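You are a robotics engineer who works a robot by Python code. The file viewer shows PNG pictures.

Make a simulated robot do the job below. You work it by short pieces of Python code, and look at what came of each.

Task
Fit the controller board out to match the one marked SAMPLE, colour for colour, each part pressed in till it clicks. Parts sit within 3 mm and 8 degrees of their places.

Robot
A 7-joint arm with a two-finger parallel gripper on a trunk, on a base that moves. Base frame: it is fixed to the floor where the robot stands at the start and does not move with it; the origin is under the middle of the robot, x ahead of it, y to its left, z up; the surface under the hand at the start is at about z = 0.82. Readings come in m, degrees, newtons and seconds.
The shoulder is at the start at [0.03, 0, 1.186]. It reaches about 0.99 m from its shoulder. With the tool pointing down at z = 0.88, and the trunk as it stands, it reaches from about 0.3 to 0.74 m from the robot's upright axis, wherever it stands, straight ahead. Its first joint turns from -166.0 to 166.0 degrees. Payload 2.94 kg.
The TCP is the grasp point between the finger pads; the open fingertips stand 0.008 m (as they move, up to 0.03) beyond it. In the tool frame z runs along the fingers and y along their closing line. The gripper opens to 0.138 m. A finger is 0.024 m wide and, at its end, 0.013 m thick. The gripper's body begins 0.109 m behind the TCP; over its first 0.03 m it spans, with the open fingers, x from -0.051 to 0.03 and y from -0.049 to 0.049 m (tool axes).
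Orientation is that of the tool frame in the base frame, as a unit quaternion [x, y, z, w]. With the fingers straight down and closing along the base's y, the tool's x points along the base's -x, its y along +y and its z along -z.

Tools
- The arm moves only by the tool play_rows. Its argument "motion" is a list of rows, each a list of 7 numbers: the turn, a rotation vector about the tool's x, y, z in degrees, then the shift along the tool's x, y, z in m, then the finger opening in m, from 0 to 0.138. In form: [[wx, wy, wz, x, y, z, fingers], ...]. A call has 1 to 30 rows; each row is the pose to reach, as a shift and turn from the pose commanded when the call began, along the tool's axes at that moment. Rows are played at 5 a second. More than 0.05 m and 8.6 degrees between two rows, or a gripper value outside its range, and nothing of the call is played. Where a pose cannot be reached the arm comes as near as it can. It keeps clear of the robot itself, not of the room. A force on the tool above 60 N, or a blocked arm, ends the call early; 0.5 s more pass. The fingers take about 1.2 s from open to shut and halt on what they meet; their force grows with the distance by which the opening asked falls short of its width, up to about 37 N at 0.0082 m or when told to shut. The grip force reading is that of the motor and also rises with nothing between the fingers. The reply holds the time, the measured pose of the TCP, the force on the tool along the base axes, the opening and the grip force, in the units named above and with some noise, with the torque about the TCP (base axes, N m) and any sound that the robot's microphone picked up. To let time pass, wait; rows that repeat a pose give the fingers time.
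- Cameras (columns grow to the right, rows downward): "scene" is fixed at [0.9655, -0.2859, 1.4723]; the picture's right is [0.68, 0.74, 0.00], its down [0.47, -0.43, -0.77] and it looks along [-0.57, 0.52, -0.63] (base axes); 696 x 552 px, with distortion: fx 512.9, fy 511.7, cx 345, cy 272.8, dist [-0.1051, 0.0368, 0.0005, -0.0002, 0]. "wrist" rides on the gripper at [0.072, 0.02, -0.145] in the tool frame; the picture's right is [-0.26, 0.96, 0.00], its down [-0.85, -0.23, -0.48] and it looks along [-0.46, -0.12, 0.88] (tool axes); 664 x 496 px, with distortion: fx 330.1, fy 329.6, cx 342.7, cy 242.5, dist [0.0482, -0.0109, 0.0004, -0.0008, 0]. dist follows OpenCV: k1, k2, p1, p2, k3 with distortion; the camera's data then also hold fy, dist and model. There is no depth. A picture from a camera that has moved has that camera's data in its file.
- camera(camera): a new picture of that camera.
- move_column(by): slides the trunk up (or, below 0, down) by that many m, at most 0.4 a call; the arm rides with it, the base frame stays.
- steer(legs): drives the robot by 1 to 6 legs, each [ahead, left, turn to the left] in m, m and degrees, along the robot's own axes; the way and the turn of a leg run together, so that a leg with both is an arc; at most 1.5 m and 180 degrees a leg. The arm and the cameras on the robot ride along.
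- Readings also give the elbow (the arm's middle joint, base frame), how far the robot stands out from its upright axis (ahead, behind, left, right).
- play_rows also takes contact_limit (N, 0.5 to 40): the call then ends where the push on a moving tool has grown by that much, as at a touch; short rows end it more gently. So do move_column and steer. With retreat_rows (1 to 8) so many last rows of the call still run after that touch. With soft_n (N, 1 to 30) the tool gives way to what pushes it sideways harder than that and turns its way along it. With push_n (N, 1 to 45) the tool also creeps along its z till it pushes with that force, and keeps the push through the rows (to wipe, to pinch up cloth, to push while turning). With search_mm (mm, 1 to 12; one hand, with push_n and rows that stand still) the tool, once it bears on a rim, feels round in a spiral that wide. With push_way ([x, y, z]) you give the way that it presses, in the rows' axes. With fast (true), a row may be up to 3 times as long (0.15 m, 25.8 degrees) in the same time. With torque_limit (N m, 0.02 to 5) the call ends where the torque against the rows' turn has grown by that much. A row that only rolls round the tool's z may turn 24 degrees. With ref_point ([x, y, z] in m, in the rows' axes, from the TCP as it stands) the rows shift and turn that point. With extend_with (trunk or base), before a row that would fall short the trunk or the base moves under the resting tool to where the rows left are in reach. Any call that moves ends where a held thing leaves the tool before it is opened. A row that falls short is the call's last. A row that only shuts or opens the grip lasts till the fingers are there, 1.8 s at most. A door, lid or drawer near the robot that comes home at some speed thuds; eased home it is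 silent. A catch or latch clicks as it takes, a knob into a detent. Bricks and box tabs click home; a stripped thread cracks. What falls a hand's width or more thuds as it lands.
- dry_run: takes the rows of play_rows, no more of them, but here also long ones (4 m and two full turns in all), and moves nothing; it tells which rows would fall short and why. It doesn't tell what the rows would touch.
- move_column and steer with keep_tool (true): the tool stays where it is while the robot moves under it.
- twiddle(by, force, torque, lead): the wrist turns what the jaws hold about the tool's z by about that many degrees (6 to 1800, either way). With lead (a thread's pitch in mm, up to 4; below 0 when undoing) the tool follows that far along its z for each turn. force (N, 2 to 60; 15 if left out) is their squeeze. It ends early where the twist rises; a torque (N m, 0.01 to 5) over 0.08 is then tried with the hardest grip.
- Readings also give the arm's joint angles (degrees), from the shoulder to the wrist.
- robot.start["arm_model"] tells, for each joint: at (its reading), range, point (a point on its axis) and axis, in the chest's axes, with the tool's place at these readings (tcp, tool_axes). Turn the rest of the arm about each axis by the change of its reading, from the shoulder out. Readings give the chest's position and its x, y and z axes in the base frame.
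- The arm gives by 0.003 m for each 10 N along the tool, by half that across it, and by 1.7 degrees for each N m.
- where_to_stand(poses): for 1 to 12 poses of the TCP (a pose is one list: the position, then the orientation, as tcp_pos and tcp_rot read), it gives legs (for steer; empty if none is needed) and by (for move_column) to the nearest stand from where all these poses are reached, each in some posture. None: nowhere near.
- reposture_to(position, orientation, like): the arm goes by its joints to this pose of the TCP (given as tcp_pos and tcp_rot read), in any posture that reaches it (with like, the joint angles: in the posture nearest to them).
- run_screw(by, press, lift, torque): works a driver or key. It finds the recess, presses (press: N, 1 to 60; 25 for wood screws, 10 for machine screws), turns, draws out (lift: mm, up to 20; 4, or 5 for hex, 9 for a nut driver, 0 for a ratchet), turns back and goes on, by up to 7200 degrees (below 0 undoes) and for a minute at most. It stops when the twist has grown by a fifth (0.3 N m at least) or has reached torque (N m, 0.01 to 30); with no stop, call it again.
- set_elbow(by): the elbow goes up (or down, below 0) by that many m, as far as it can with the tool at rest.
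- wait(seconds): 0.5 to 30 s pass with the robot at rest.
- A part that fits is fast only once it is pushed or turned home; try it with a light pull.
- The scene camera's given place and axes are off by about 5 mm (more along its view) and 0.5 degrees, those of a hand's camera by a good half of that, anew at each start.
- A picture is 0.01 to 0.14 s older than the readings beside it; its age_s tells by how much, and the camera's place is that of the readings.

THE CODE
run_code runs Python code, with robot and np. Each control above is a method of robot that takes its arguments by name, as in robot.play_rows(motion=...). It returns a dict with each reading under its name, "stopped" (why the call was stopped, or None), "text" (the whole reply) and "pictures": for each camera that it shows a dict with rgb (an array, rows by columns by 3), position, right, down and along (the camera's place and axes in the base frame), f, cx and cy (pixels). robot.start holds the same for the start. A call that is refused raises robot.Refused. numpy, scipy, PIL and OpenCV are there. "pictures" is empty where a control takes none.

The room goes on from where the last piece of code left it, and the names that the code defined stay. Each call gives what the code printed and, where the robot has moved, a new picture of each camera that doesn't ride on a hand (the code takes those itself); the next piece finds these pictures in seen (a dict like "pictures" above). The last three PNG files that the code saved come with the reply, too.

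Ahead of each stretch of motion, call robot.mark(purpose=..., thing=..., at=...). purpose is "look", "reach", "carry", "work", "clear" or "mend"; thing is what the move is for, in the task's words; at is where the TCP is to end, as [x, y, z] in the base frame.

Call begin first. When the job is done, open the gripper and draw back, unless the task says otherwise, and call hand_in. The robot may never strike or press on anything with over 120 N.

Request:
begin()

```text
The code runs in /workdir/runs/start0.
time: 0.0
tcp_pos: [0.4347, 0.0192, 1.0711]
tcp_rot: [0.001, 1.0, 0.0, 0.0]
force: [-0.4, -0.1, 0.6]
ft_torque: [0.01, 0.01, -0.03]
width: 0.1381
grip_force: 0.1
joint angles: [0.6, 12.0, 3.8, 115.8, -1.0, 52.2, 3.7]
elbow: [0.1342, 0.0005, 1.5301]
trunk travel left (down, up): [-0.406, 0.048]
robot x, y, heading: [0.0011, 0.0004, 0.2]
stands out: [0.486, 0.283, 0.283, 0.283]
chest position: [-0.0002, 0.0003, 1.186]
chest axes: [[1.0, 0.0, 0.0], [0.0, 1.0, 0.0], [0.0, 0.0, 1.0]]
at 0 s; pictures: scene
```

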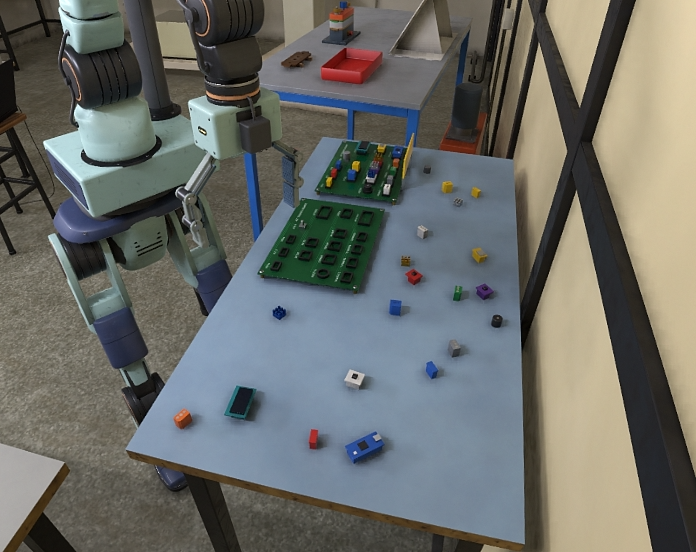

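```python
from PIL import Image
import cv2, json
print({k:v for k,v in robot.start.items() if k not in('pictures','text')})
s=robot.camera(camera='scene'); w=robot.camera(camera='wrist')
S0=s['pictures']['scene']; W0=w['pictures']['wrist']
print({k:v for k,v in S0.items() if k!='rgb'})
print({k:v for k,v in W0.items() if k!='rgb'})
Image.fromarray(W0['rgb']).resize((1328,992),Image.LANCZOS).save('w0.png')
Image.fromarray(S0['rgb']).crop((240,120,520,340)).resize((1400,1100),Image.LANCZOS).save('s0.png')
```

```text
{'stopped': None, 'time': 0.0, 'tcp_pos': [0.4347, 0.0192, 1.0711], 'tcp_rot': [0.001, 1.0, 0.0, 0.0], 'force': [-0.4, -0.1, 0.6], 'ft_torque': [0.01, 0.01, -0.03], 'width': 0.1381, 'grip_force': 0.1, 'joint angles': [0.6, 12.0, 3.8, 115.8, -1.0, 52.2, 3.7], 'elbow': [0.1342, 0.0005, 1.5301], 'trunk travel left (down, up)': [-0.406, 0.048], 'robot x, y, heading': [0.0011, 0.0004, 0.2], 'stands out': [0.486, 0.283, 0.283, 0.283], 'chest position': [-0.0002, 0.0003, 1.186], 'chest axes': [[1.0, 0.0, 0.0], [0.0, 1.0, 0.0], [0.0, 0.0, 1.0]], 'arm_model': {'at': [0.59, 12.0, 3.78, 115.8, -0.99, 52.22, 3.72], 'range': [[-164.0, 164.0], [-84.0, 118.0], [-147.0, 147.0], [2.0, 147.0], [-164.0, 164.0], [-115.0, 115.0], [-172.0, 172.0]], 'point': [[0.03, 0.0, -0.14], [0.03, 0.0, 0.0], [0.0525, -0.0002, 0.1056], [0.1383, 0.0011, 0.345], [0.2476, 0.0076, 0.3035], [0.4353, 0.0198, 0.1577], [0.4353, 0.0198, 0.0877]], 'axis': [[0.0, 0.0, -1.0], [0.0103, 0.9999, 0.0], [0.208, -0.0021, 0.9781], [-0.0541, 0.9984, 0.0137], [0.7888, 0.0512, -0.6125], [-0.0647, 0.9979, 0.0], [0.0001, 0.0, -1.0]], 'slides': [False, False, False, False, False, False, False], 'tcp': [0.4353, 0.0198, -0.1143], 'tool_axes': [[-1.0, 0.0001, -0.0001], [0.0001, 1.0, 0.0], [0.0001, 0.0, -1.0]]}}
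{'position': array([ 0.9655, -0.2859,  1.4723]), 'right': array([0.6751, 0.7377, 0.    ]), 'down': array([ 0.4664, -0.4269, -0.7748]), 'along': array([-0.5715,  0.5231, -0.6322]), 'f': 512.9, 'cx': 345.0, 'cy': 272.8, 'fy': 511.7, 'dist': array([-0.1051,  0.0368,  0.0005, -0.0002,  0.    ]), 'model': 'radial', 'age_s': 0.121}
{'position': array([0.3627, 0.0398, 1.2172]), 'right': array([ 2.610e-01,  9.653e-01, -2.000e-04]), 'down': array([ 0.8486, -0.2293,  0.4768]), 'along': array([ 0.4602, -0.1247, -0.879 ]), 'f': 330.1, 'cx': 342.7, 'cy': 242.5, 'fy': 329.6, 'dist': array([ 0.0482, -0.0109,  0.0004, -0.0008,  0.    ]), 'model': 'radial', 'age_s': 0.128}
at 0 s; pictures: w0.png, s0.png
```

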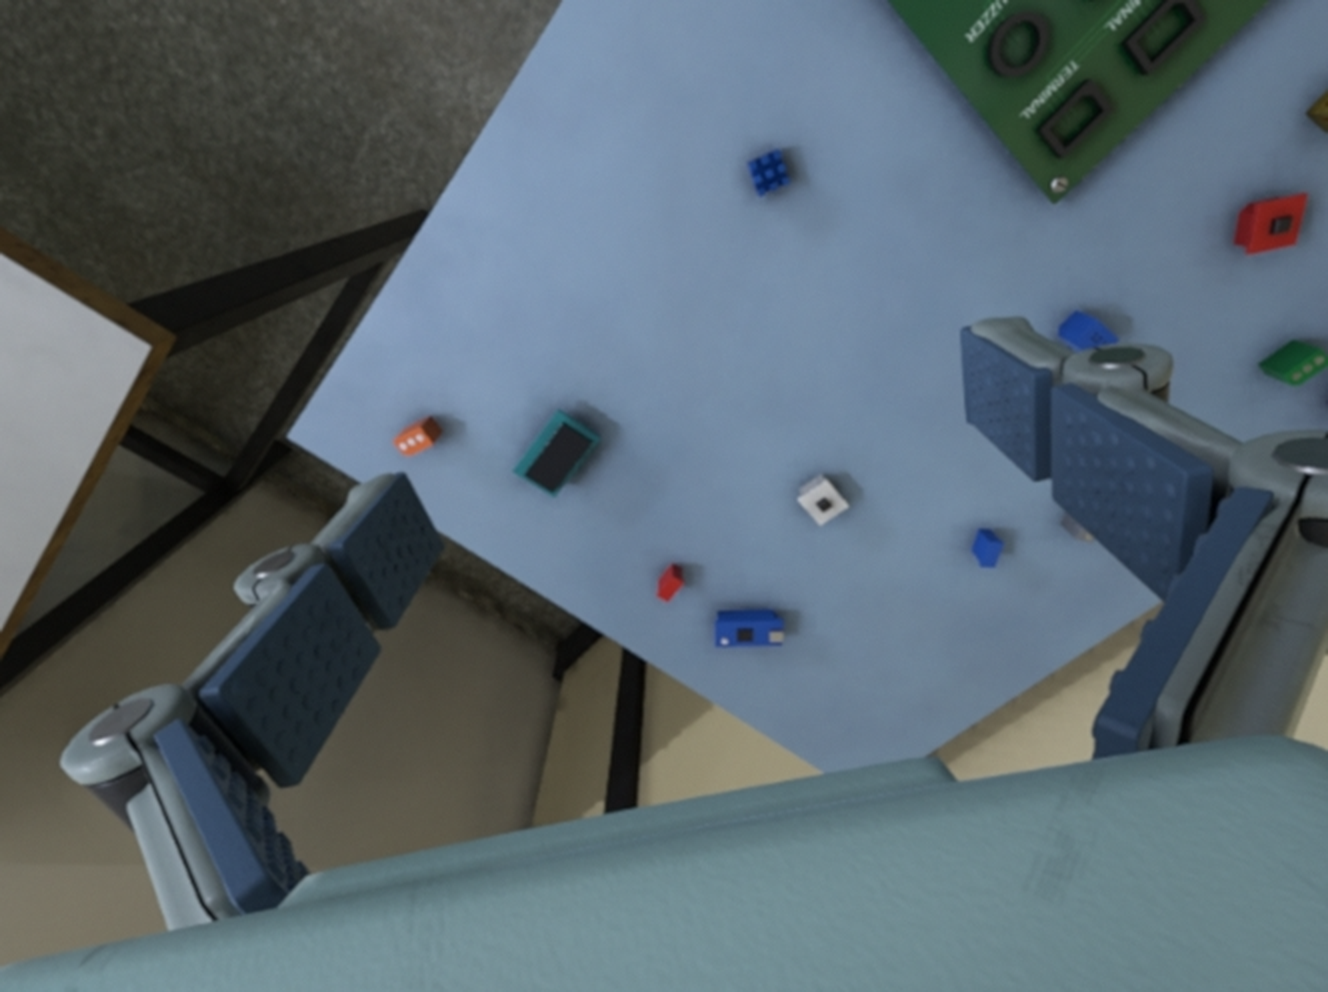

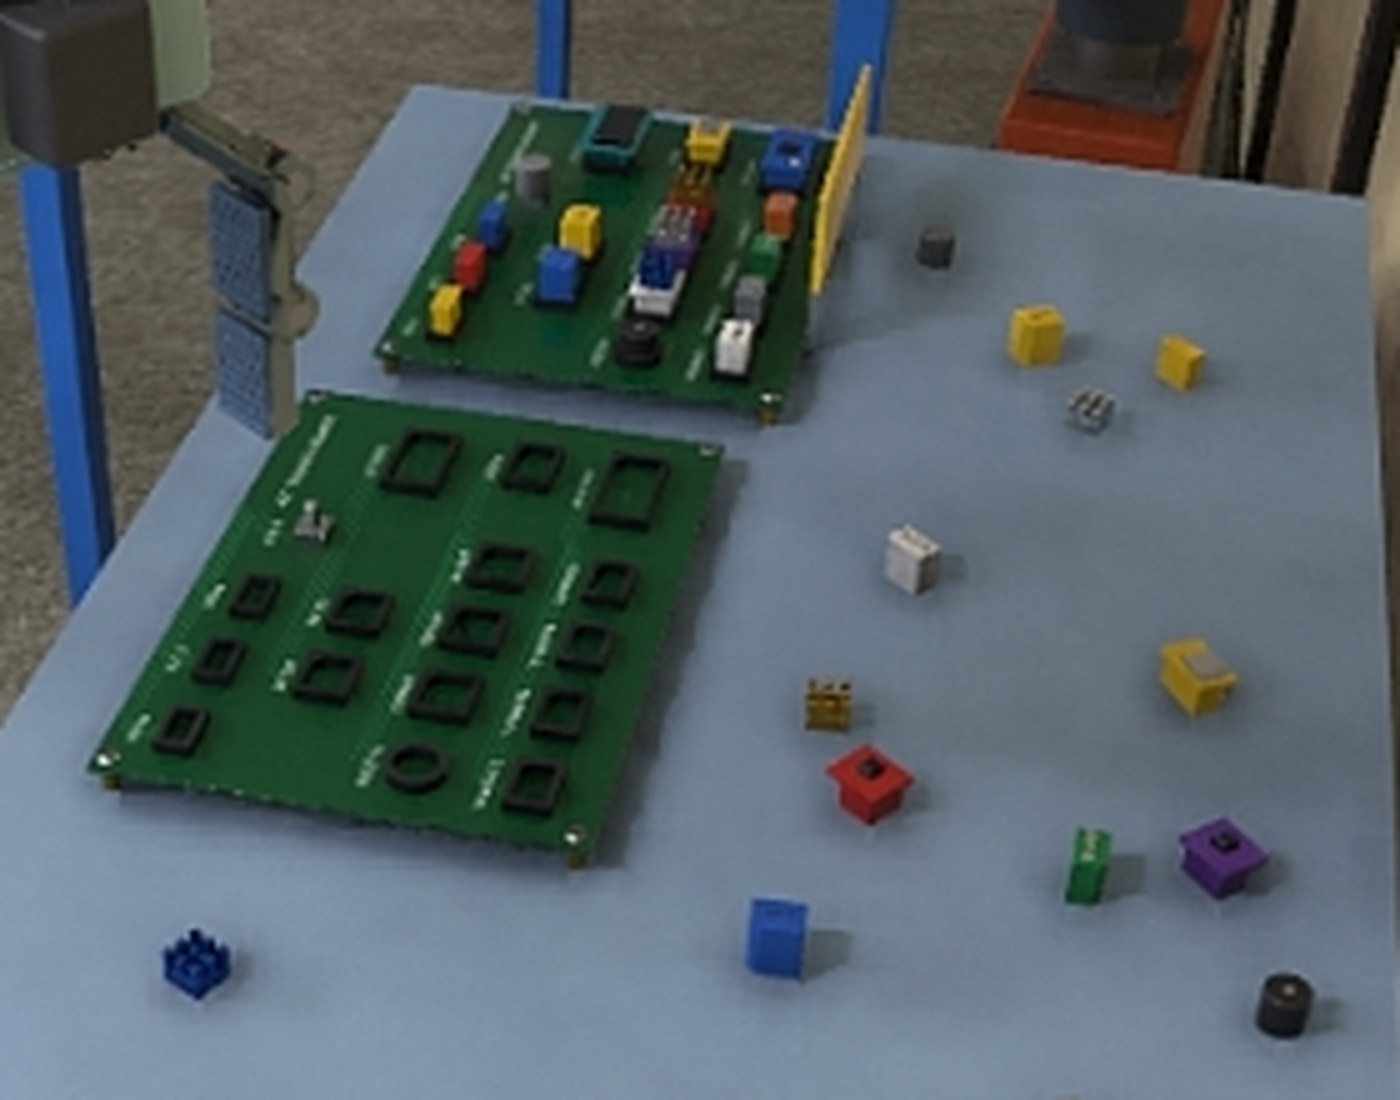

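```python
from scipy.spatial.transform import Rotation as R, Slerp
def KD(c): return np.array([[c['f'],0,c['cx']],[0,c.get('fy',c['f']),c['cy']],[0,0,1]]),np.array(c['dist'],float)
def Rc(c): return np.array([c['right'],c['down'],c['along']],float)
def proj(c,P):
    P=np.asarray(P,float); sh=P.shape[:-1]
    q=(P.reshape(-1,3)-c['position'])@Rc(c).T
    x=q[:,0]/q[:,2]; y=q[:,1]/q[:,2]; k1,k2,p1,p2,k3=c['dist']; r2=x*x+y*y
    d=1+k1*r2+k2*r2**2+k3*r2**3
    xd=x*d+2*p1*x*y+p2*(r2+2*x*x); yd=y*d+p1*(r2+2*y*y)+2*p2*x*y
    uv=np.stack([c['f']*xd+c['cx'],c['fy']*yd+c['cy']],1)
    uv[(q[:,2]<=0)|(r2>3)]=-1e4
    return uv.reshape(sh+(2,))
def ray(c,uv):
    K,D=KD(c); uv=np.asarray(uv,float).reshape(-1,1,2)
    n=cv2.undistortPointsIter(uv,K,D,None,None,(3,50,1e-10)).reshape(-1,2)
    d=np.c_[n,np.ones(len(n))]@Rc(c)
    return d/np.linalg.norm(d,axis=1)[:,None]
def back(c,uv,z):
    d=ray(c,uv); t=(z-c['position'][2])/d[:,2]
    return np.squeeze(c['position']+d*t[:,None])
def snap(cam,n=1):
    ps=[robot.camera(camera=cam)['pictures'][cam] for i in range(n)]
    c=dict(ps[-1]); c['rgb']=np.mean([p['rgb'].astype(np.float32) for p in ps],0).round().astype(np.uint8)
    for k in('position','right','down','along'): c[k]=np.mean([p[k] for p in ps],0)
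    return c
S0=snap('scene',8); W0=snap('wrist',4)
for n,uv in dict(tl=(323,137),tr=(514,160),bl=(126,450),br=(524,543)).items(): print(n,back(S0,uv,0.82))
for n,uv in dict(a=(258,274),b=(358,291),c=(385,209),d=(301,198),sa=(315,191),sb=(397,203),sd=(343,141)).items(): print(n,back(S0,uv,0.83))
Image.fromarray(S0['rgb']).crop((305,125,425,215)).resize((1440,1080),Image.BICUBIC).save('s0.png')
Image.fromarray(S0['rgb']).resize((1392,1104),Image.BICUBIC).save('s1.png')
print(robot.camera(camera='scene')['text'])
```

```text
tl [-0.14808411  0.6434478   0.82      ]
tr [0.32542933 0.94617849 0.82      ]
bl [ 0.4613878  -0.25259338  0.82      ]
br [0.92199735 0.05744013 0.82      ]
a [0.27128455 0.11589101 0.83      ]
b [0.44193945 0.22677729 0.83      ]
c [0.27321183 0.47491634 0.83      ]
d [0.10097793 0.36092377 0.83      ]
sa [0.09814456 0.40742361 0.83      ]
sb [0.2737563  0.51558513 0.83      ]
sd [-0.07006452  0.65405873  0.83      ]
taken
at 0 s; pictures: s0.png, s1.png
```

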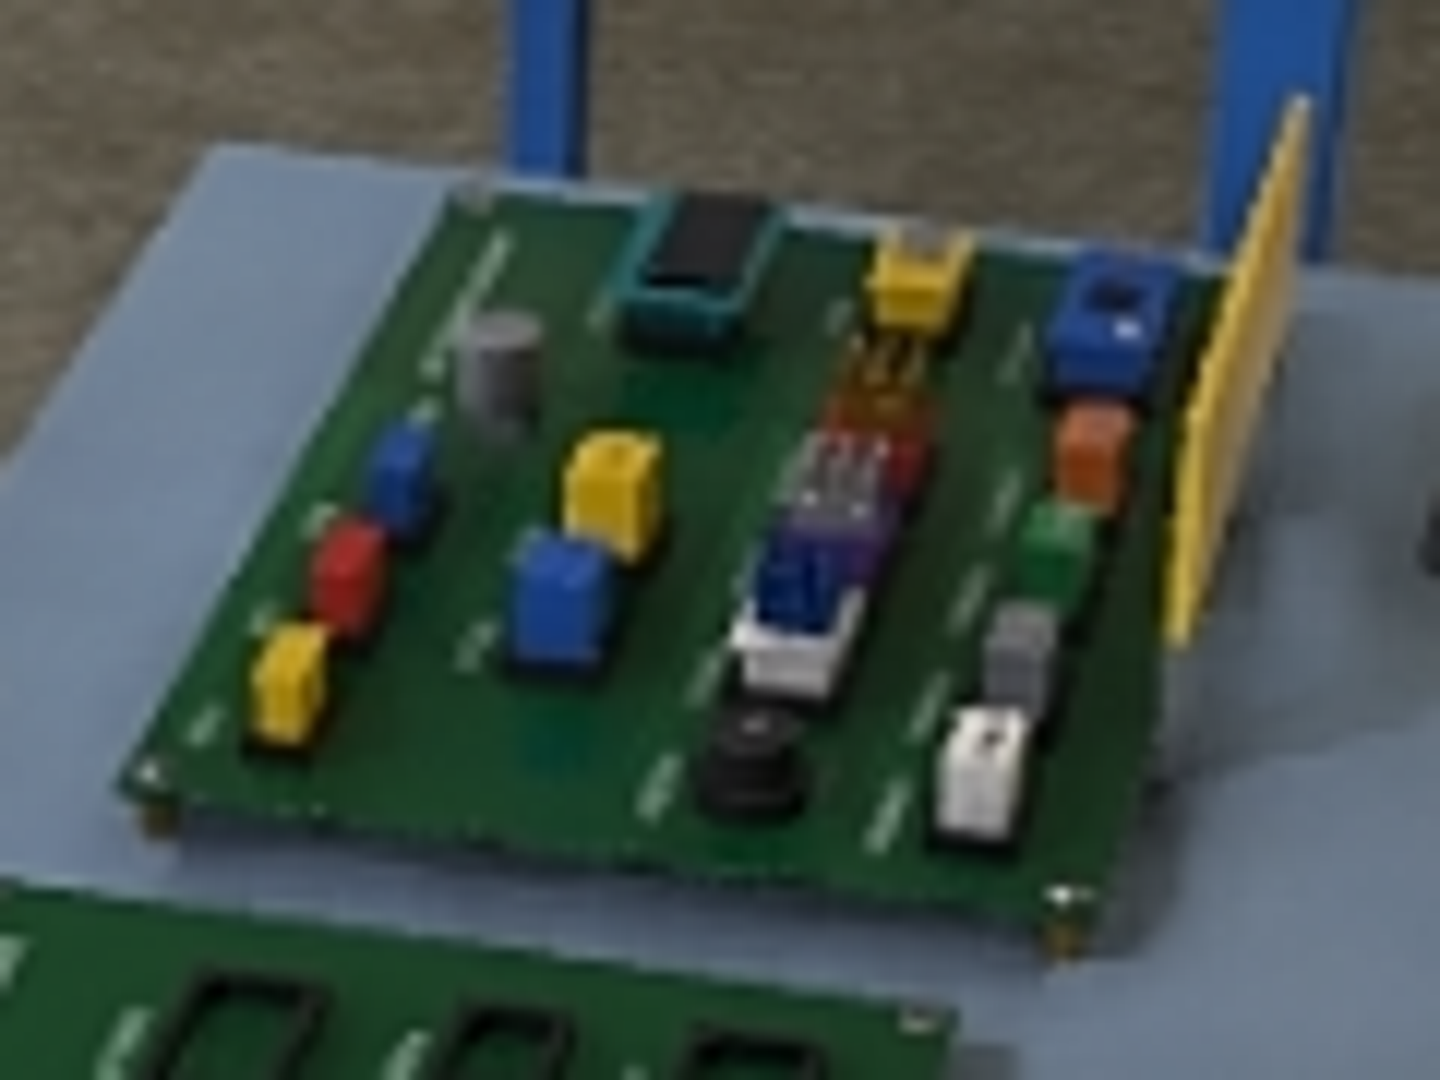

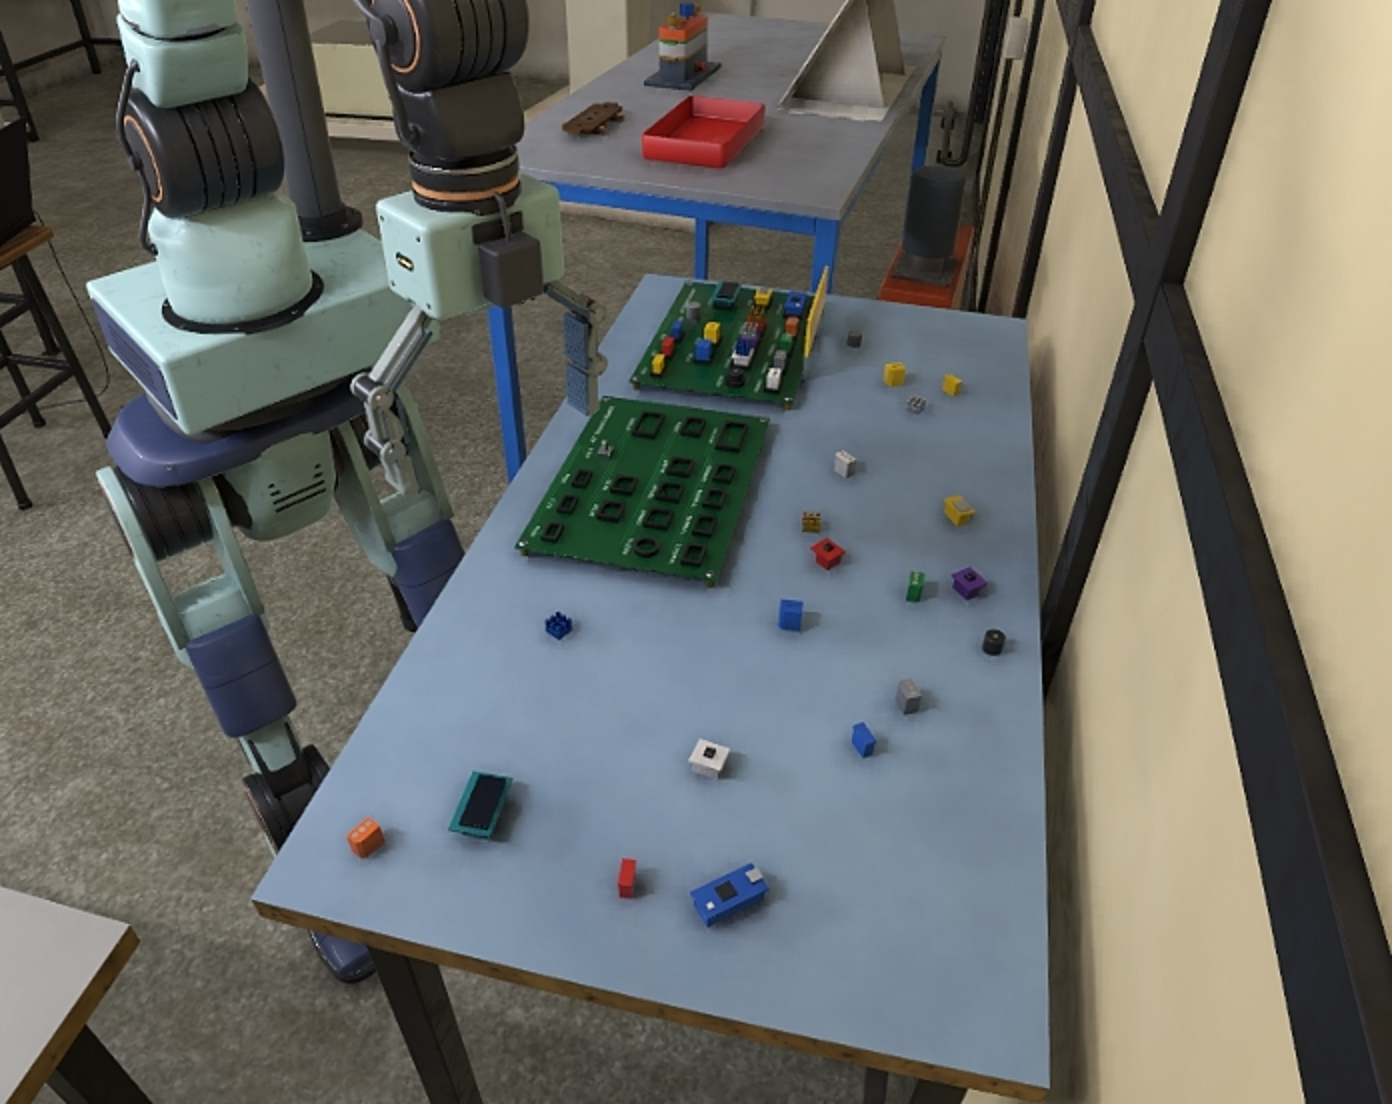

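```python
px=dict(knob=(854,339),relayY=(895,374),fuseY=(952,384),hsS=(916,404),termW=(845,463),wifi=(959,510),hsG=(812,521),drvR=(828,553),termG=(916,586),drvP=(969,582),relayB=(791,614),buzz=(993,641),termGy=(908,696),fuseB=(863,740),drvW=(709,758),hsB=(558,625),disp=(481,805),termO=(366,836),fuseR=(627,877),mcu=(730,895))
P0={k:back(S0,(np.array(v)+.5)/2-.5,0.832) for k,v in px.items()}
th=np.radians(34); U=np.array([np.cos(th),np.sin(th),0]); V=np.array([-np.sin(th),np.cos(th),0])
for k,p in P0.items(): print(k,p.round(3),'r',np.hypot(*p[:2]).round(3),'az',np.degrees(np.arctan2(p[1],p[0])).round(),'uv',(p@U).round(3),(p@V).round(3))
def ortho(c,cen,z,half=(0.1,0.1),res=0.0002,ang=0,interp=cv2.INTER_CUBIC):
    # image up = direction ang (deg), image left = ang+90
    a=np.radians(ang); u=np.array([np.cos(a),np.sin(a),0]); v=np.array([-np.sin(a),np.cos(a),0])
    nx=int(round(2*half[0]/res)); ny=int(round(2*half[1]/res))
    X,Y=np.meshgrid((np.arange(nx)-nx/2)*res,(np.arange(ny)-ny/2)*res)
    P=np.array([cen[0],cen[1],z])-X[...,None]*v-Y[...,None]*u
    uv=proj(c,P).astype(np.float32)
    return cv2.remap(c['rgb'],uv[...,0],uv[...,1],interp)
Image.fromarray(ortho(S0,0.52*U+0.07*V,0.832,(0.6,0.32),0.0008,34)).save('o.png')
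Image.fromarray(ortho(W0,0.52*U+0.07*V,0.832,(0.6,0.32),0.0008,34)).save('o2.png')
```

```text
knob [0.212 0.698 0.832] r 0.729 az 73.0 uv 0.566 0.46
relayY [0.307 0.665 0.832] r 0.732 az 65.0 uv 0.626 0.379
fuseY [0.37  0.698 0.832] r 0.791 az 62.0 uv 0.698 0.372
hsS [0.37  0.626 0.832] r 0.727 az 59.0 uv 0.657 0.312
termW [0.394 0.467 0.832] r 0.611 az 50.0 uv 0.588 0.167
wifi [0.531 0.49  0.832] r 0.723 az 43.0 uv 0.715 0.109
hsG [0.44  0.363 0.832] r 0.571 az 39.0 uv 0.568 0.054
drvR [0.486 0.336 0.832] r 0.591 az 35.0 uv 0.591 0.007
termG [0.575 0.361 0.832] r 0.679 az 32.0 uv 0.679 -0.022
drvP [0.606 0.403 0.832] r 0.728 az 34.0 uv 0.728 -0.005
relayB [0.521 0.245 0.832] r 0.576 az 25.0 uv 0.569 -0.088
buzz [0.669 0.353 0.832] r 0.756 az 28.0 uv 0.752 -0.081
termGy [0.658 0.244 0.832] r 0.702 az 20.0 uv 0.682 -0.166
fuseB [0.663 0.179 0.832] r 0.687 az 15.0 uv 0.65 -0.222
drvW [0.592 0.075 0.832] r 0.597 az 7.0 uv 0.533 -0.269
hsB [0.389 0.079 0.832] r 0.397 az 12.0 uv 0.367 -0.152
disp [ 0.509 -0.084  0.832] r 0.516 az -9.0 uv 0.375 -0.354
termO [ 0.476 -0.164  0.832] r 0.503 az -19.0 uv 0.302 -0.402
fuseR [ 0.632 -0.042  0.832] r 0.633 az -4.0 uv 0.5 -0.388
mcu [0.692 0.002 0.832] r 0.692 az 0.0 uv 0.575 -0.385
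at 0 s; pictures: o.png, o2.png
```

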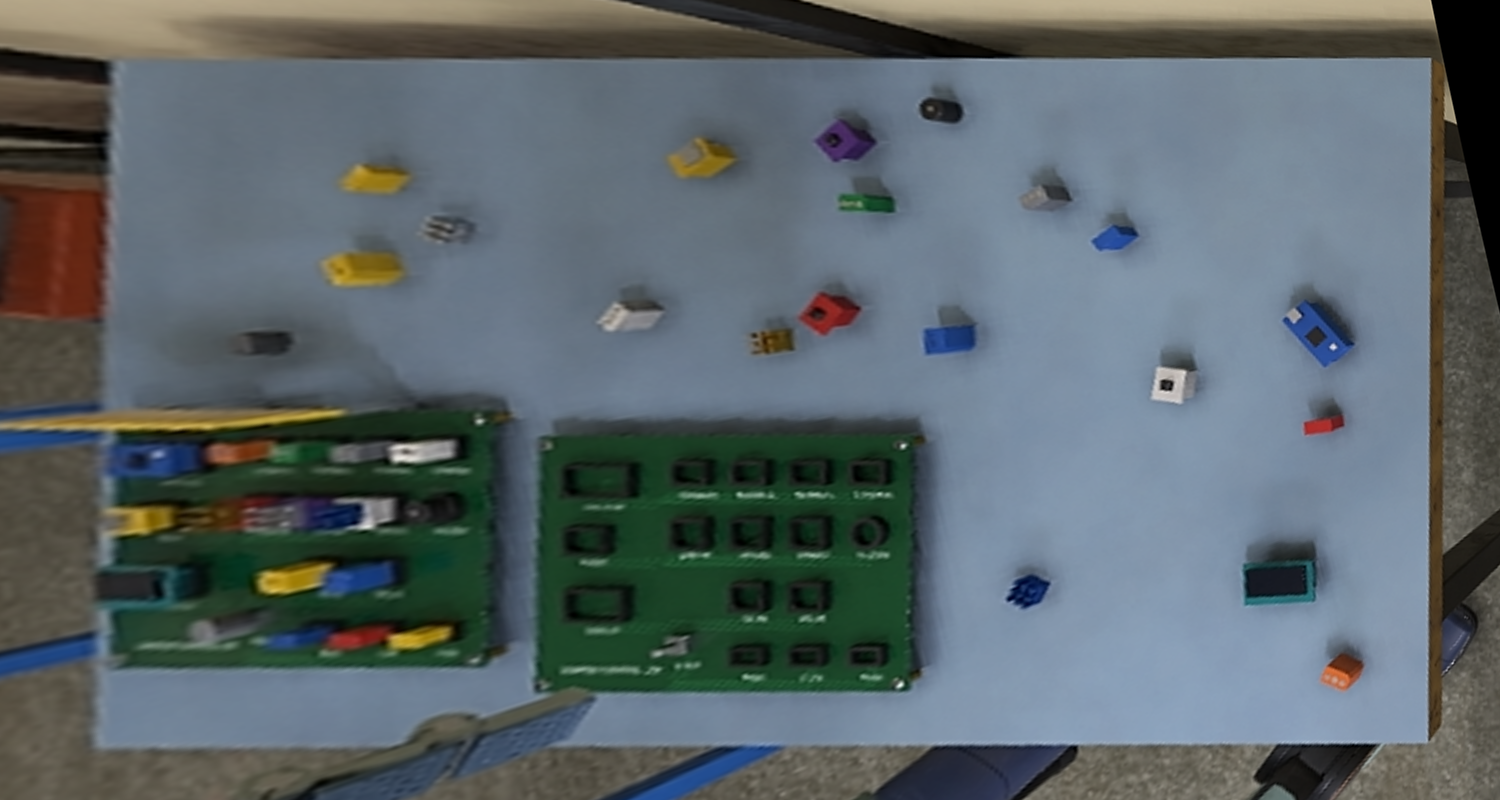

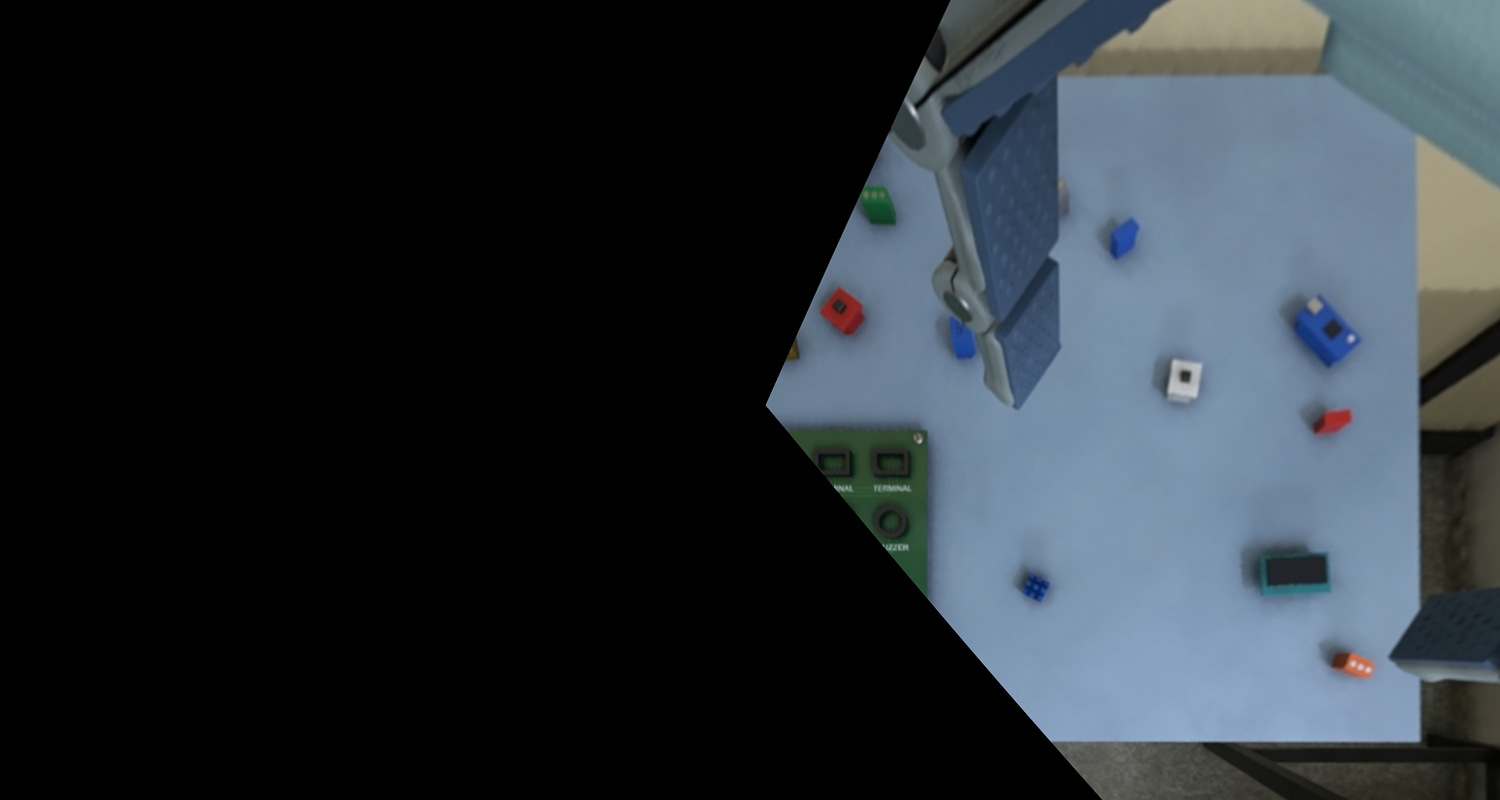

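```python
r=robot.camera(camera='wrist'); print(r.keys())
for i in range(4):
    c=robot.camera(camera='wrist')['pictures']['wrist']; print(c['position'],c['right'],c['along'])
def Rt(psi): return R.from_euler('z',psi,degrees=True)*R.from_quat([0,1,0,0])
def uv2(u,v,z): return u*U+v*V+np.array([0,0,z])
for k in ['knob','relayY','fuseY','hsS','wifi','drvP','buzz','termGy']:
    p=P0[k].copy(); p[2]=0.86
    print(k,robot.where_to_stand(poses=[list(p)+list(Rt(34).as_quat())])['text'])
for u,v in [(0.315,-0.025),(0.315,0.022),(0.315,0.07),(0.32,0.13)]:
  for psi in(124,-56):
    print(u,v,psi,robot.where_to_stand(poses=[list(uv2(u,v,z))+list(Rt(psi).as_quat()) for z in(0.87,0.94)])['text'])
```

```text
dict_keys(['stopped', 'text', 'taken', 'pictures'])
[0.3627 0.0398 1.2172] [ 2.610e-01  9.653e-01 -2.000e-04] [ 0.4602 -0.1247 -0.879 ]
[0.3627 0.0398 1.2172] [ 2.610e-01  9.653e-01 -2.000e-04] [ 0.4602 -0.1247 -0.879 ]
[0.3627 0.0398 1.2172] [ 2.610e-01  9.653e-01 -2.000e-04] [ 0.4602 -0.1247 -0.879 ]
[0.3627 0.0398 1.2172] [ 2.610e-01  9.653e-01 -2.000e-04] [ 0.4602 -0.1247 -0.879 ]
knob legs: [[-0.075, 0.225, 0.0]]
by: 0.0
relayY legs: [[-0.075, 0.225, 0.0]]
by: 0.0
fuseY legs: [[0.0, 0.3, 0.0]]
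by: -0.3
hsS legs: [[-0.075, 0.225, 0.0]]
by: 0.0
wifi legs: [[0.075, 0.225, 0.0]]
by: -0.3
drvP legs: [[0.15, 0.0, 0.0], [0.0, 0.0, 30.0]]
by: 0.0
buzz legs: [[0.225, 0.075, 0.0], [0.0, 0.0, 15.0]]
by: -0.3
termGy legs: [[0.15, -0.075, 0.0], [0.0, 0.0, 15.0]]
by: 0.0
0.315 -0.025 124 legs: []
by: 0.0
0.315 -0.025 -56 legs: []
by: 0.0
0.315 0.022 124 legs: []
by: 0.0
0.315 0.022 -56 legs: []
by: 0.0
0.315 0.07 124 legs: []
by: 0.0
0.315 0.07 -56 legs: []
by: 0.0
0.32 0.13 124 legs: []
by: 0.0
0.32 0.13 -56 legs: []
by: 0.0
at 0 s; pictures: scene
```

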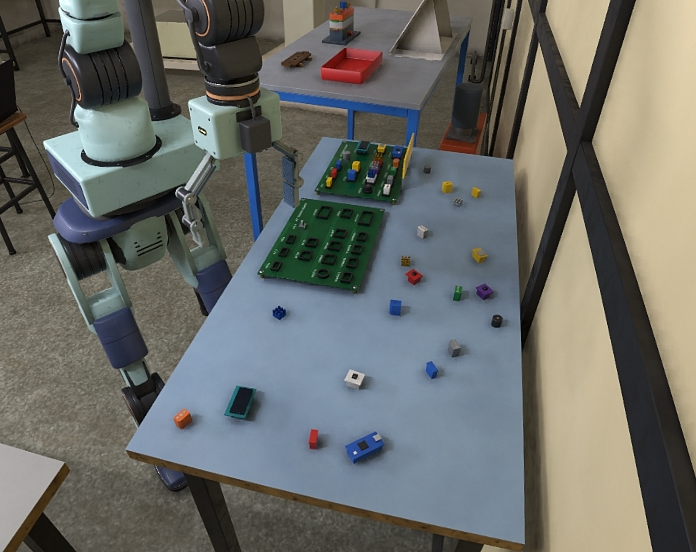

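```python
import time, pickle
CMD=dict(p=np.array([0.4351,0.0201,1.0717]),psi=0.0,w=0.138)
LOG=[]; VIEWS=[]; LAST=robot.start
def show(r):
    print('t',r['time'],'stop',r['stopped'],'tcp',r['tcp_pos'],'rot',r['tcp_rot'],'F',r['force'],'T',r['ft_torque'],'w',r['width'],'g',r['grip_force'])
    extra=[l for l in r['text'].split('\n') if l.split(':')[0] not in('time','tcp_pos','tcp_rot','force','ft_torque','width','grip_force','elbow','trunk travel left (down, up)','stands out','chest axes','robot x, y, heading')]
    print('   ',' | '.join(extra))
def rows_of(states):
    R0=Rt(CMD['psi']); out=[]
    for s in states:
        d=R0.inv().apply(np.array(s[:3])-CMD['p'])
        out.append([0.0,0.0,float(-(s[3]-CMD['psi']))]+[float(x) for x in d]+[float(np.clip(s[4],0,0.138))])
    return out
def cur(): return np.r_[CMD['p'],CMD['psi'],CMD['w']]
def play(states,quiet=False,**kw):
    global LAST
    states=[np.array(s,float) for s in states]
    r=robot.play_rows(motion=rows_of(states),**kw); LAST=r
    s=states[-1]
    if r['stopped'] is None and 'push_n' not in kw:
        CMD.update(p=s[:3].copy(),psi=s[3],w=s[4])
    else:
        CMD.update(p=np.array(r['tcp_pos']),psi=s[3],w=s[4])
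    LOG.append((states,kw,{k:v for k,v in r.items() if k!='pictures'}))
    if not quiet: show(r)
    return r
def path(way,vmax=0.046,wmax=8.3,blend=0.03,acc=2.0):
    # way: states after the current one; corners are rounded; speed eases in and out
    pts=[cur()]+[np.array(w,float) for w in way]
    def cost(a,b): return max(np.linalg.norm(b[:3]-a[:3])/vmax,abs(b[3]-a[3])/wmax,abs(b[4]-a[4])/0.022,1e-9)
    dense=[pts[0]]
    for i in range(1,len(pts)-1):
        a,b,c=pts[i-1:i+2]
        la=np.linalg.norm(b[:3]-a[:3])+1e-9; lc=np.linalg.norm(c[:3]-b[:3])+1e-9
        p0=b+(a-b)*min(blend/la,0.5); p1=b+(c-b)*min(blend/lc,0.5)
        for t in np.linspace(0,1,12): dense.append((1-t)**2*p0+2*t*(1-t)*b+t*t*p1)
    dense.append(pts[-1]); dense=np.array(dense)
    s=np.r_[0,np.cumsum([cost(a,b) for a,b in zip(dense[:-1],dense[1:])])]
    L=s[-1]; n=int(np.ceil(L+acc)) if L>acc else max(2,int(np.ceil(2*np.sqrt(L*acc))))
    t=np.linspace(0,n,n*20+1); v=np.minimum(np.minimum(t,n-t)/acc,1); q=np.r_[0,np.cumsum((v[1:]+v[:-1])/2)]; q=q/q[-1]*L
    return [np.array([np.interp(x,s,dense[:,j]) for j in range(5)]) for x in q[20::20]]
def go(way,**kw):
    st=path(way,**kw)
    while st:
        n=0
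        while n<min(30,len(st)) and abs(st[n][3]-CMD['psi'])<178: n+=1
        r=play(st[:n]); st=st[n:]
        if r['stopped']: raise RuntimeError('stopped: '+str(r['stopped']))
    return r
def view(name,n=4):
    c=snap('wrist',n); c['name']=name; c['cmd']=cur(); c['read']={k:v for k,v in LAST.items() if k!='pictures'}; VIEWS.append(c); return c
def big(c,f='w.png'): Image.fromarray(c['rgb']).resize((1328,992),Image.BICUBIC).save(f)
W0.update(name='start',cmd=cur(),read={k:v for k,v in LAST.items() if k!='pictures'}); VIEWS.append(W0)
p=uv2(0.385,0.088,0.975)
robot.mark(purpose='look',thing='controller board',at=list(p))
r=go([np.r_[p,49,0.138]]); print(r['text'], r['pictures'].keys())
c=view('board'); big(c); print(p,c['position'])
```

```text
t 2.4 stop None tcp [0.2696, 0.288, 0.975] rot [-0.413, 0.911, -0.003, 0.0] F [-0.6, 0.8, -0.7] T [-0.01, 0.01, -0.02] w 0.1381 g 0.1
    joint angles: [-30.7, 20.0, 22.3, 126.6, -13.4, 35.6, 14.0] | joints allow a turn about the tool's z of: [220.0, -230.0] | chest position: [-0.0003, 0.0002, 1.186]
time: 2.4
tcp_pos: [0.2696, 0.288, 0.975]
tcp_rot: [-0.413, 0.911, -0.003, 0.0]
force: [-0.6, 0.8, -0.7]
ft_torque: [-0.01, 0.01, -0.02]
width: 0.1381
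grip_force: 0.1
joint angles: [-30.7, 20.0, 22.3, 126.6, -13.4, 35.6, 14.0]
elbow: [0.1559, 0.0902, 1.5145]
joints allow a turn about the tool's z of: [220.0, -230.0]
trunk travel left (down, up): [-0.406, 0.048]
robot x, y, heading: [0.0011, 0.0004, 0.2]
stands out: [0.343, 0.283, 0.355, 0.283]
chest position: [-0.0003, 0.0002, 1.186]
chest axes: [[1.0, 0.0, 0.0001], [0.0, 1.0, 0.0001], [-0.0001, -0.0001, 1.0]] dict_keys([])
[0.26997049 0.28824457 0.975     ] [0.2065 0.2481 1.1204]
at 2 s; pictures: scene, w.png
```

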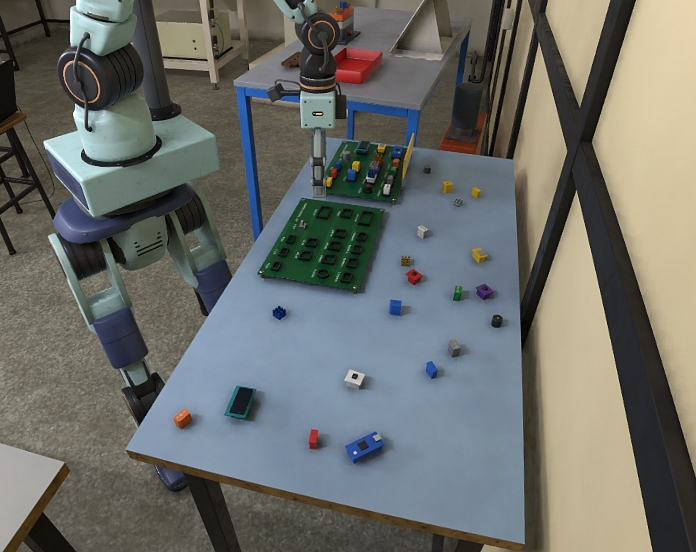

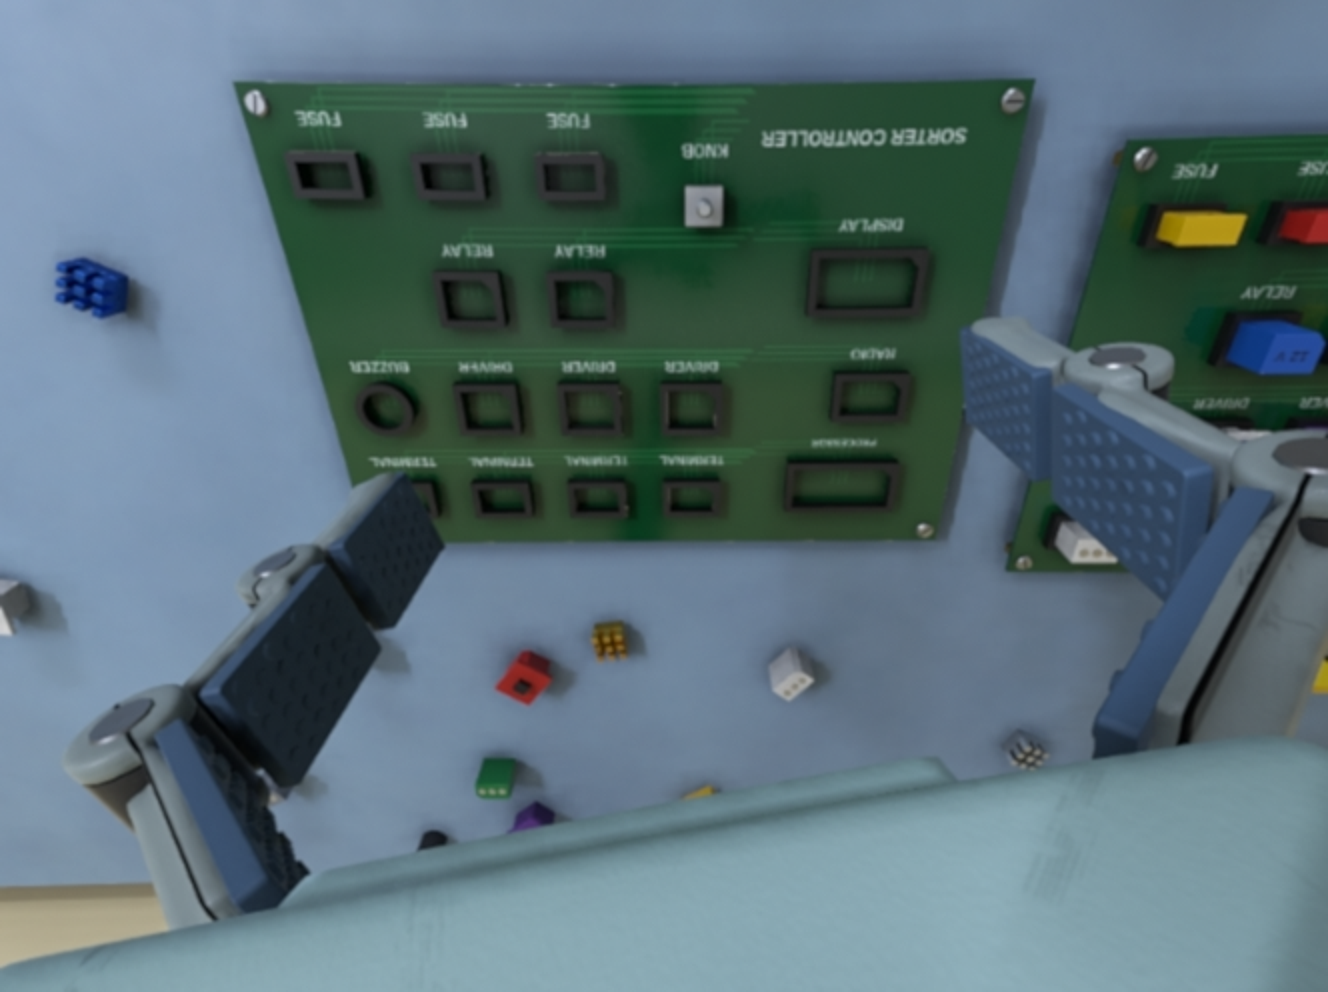

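```python
c=snap('wrist',12); VIEWS[-1]['rgb']=c['rgb']
Image.fromarray(np.clip(255*(ortho(c,uv2(0.395,0.08,0),0.838,(0.16,0.11),0.0002,34)/255.)**0.6,0,255).astype(np.uint8)).save('o.png')
for uv in [(413.3,132.8),(403,178),(404,166),(413.5,146)]:
    d=ray(S0,uv)[0]; 
    for u in (0.51,0.52):
        t=(u-S0['position']@U)/(d@U); P=S0['position']+t*d; print(uv,u,P@V,P[2])
```

```text
(413.3, 132.8) 0.51 0.5868784926591208 0.8750679368737845
(413.3, 132.8) 0.52 0.4824227094342936 0.920810929529078
(403, 178) 0.51 0.41073748262895726 0.8243941719532428
(403, 178) 0.52 0.3197726310294854 0.8740183521731205
(404, 166) 0.51 0.41269812088880353 0.8582251340794769
(404, 166) 0.52 0.3215831007584418 0.905258144890329
(413.5, 146) 0.51 0.6267789306245788 0.8163785848061886
(413.5, 146) 0.52 0.5192671067859183 0.8666166921184537
at 2 s; pictures: o.png
```

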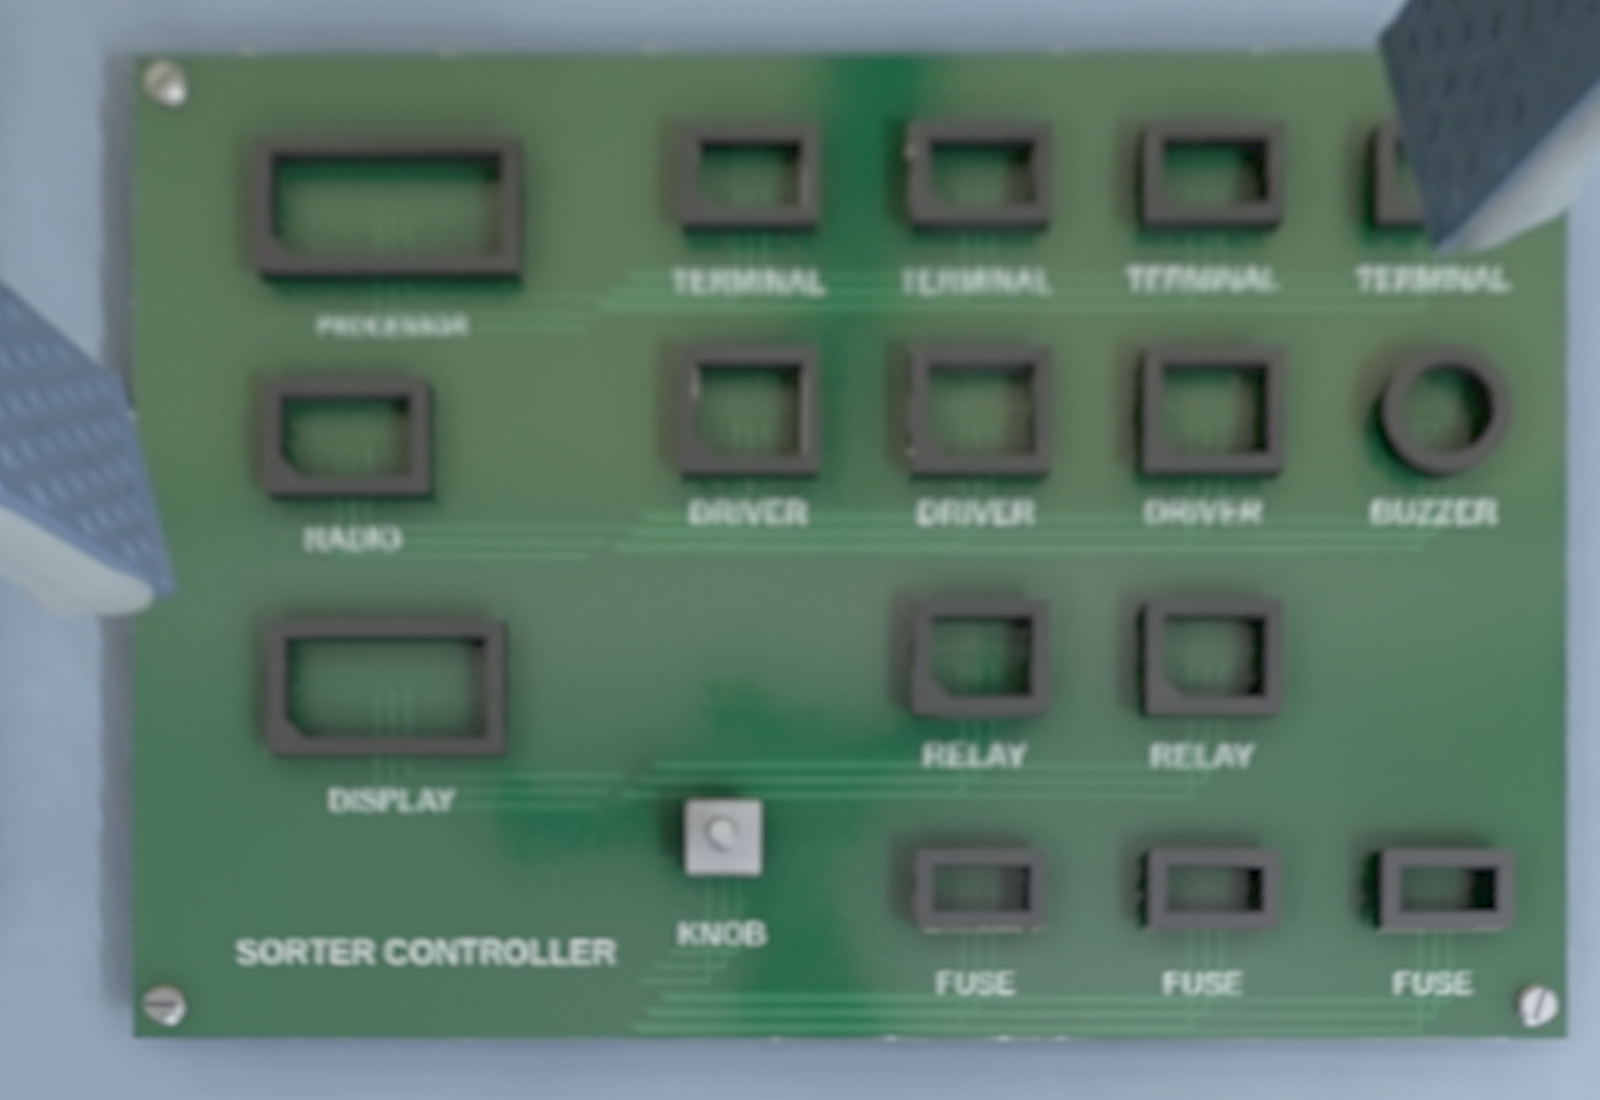

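```python
p=uv2(0.405,0.405,0.965)
robot.mark(purpose='look',thing='board marked SAMPLE',at=list(p))
r=go([np.r_[p,55,0.138]])
c=view('sample',12); big(c); print(p,c['position'])
def gam(a,g=0.7): return np.clip(255*(a/255.)**g,0,255).astype(np.uint8)
Image.fromarray(gam(ortho(c,uv2(0.415,0.41,0),0.855,(0.16,0.11),0.0002,34))).save('o.png')
```

```text
t 4.6 stop None tcp [0.1079, 0.5633, 0.9646] rot [-0.461, 0.887, -0.001, 0.0] F [-0.1, -0.1, 0.8] T [0.04, 0.03, 0.01] w 0.1381 g 0.0
    joint angles: [-67.2, 45.3, 22.5, 84.6, -19.6, 54.2, 40.5] | joints allow a turn about the tool's z of: [160.0, -240.0] | chest position: [-0.0003, 0.0003, 1.186]
[0.10928709 0.56223334 0.965     ] [0.051  0.5158 1.1088]
at 5 s; pictures: scene, w.png, o.png
```

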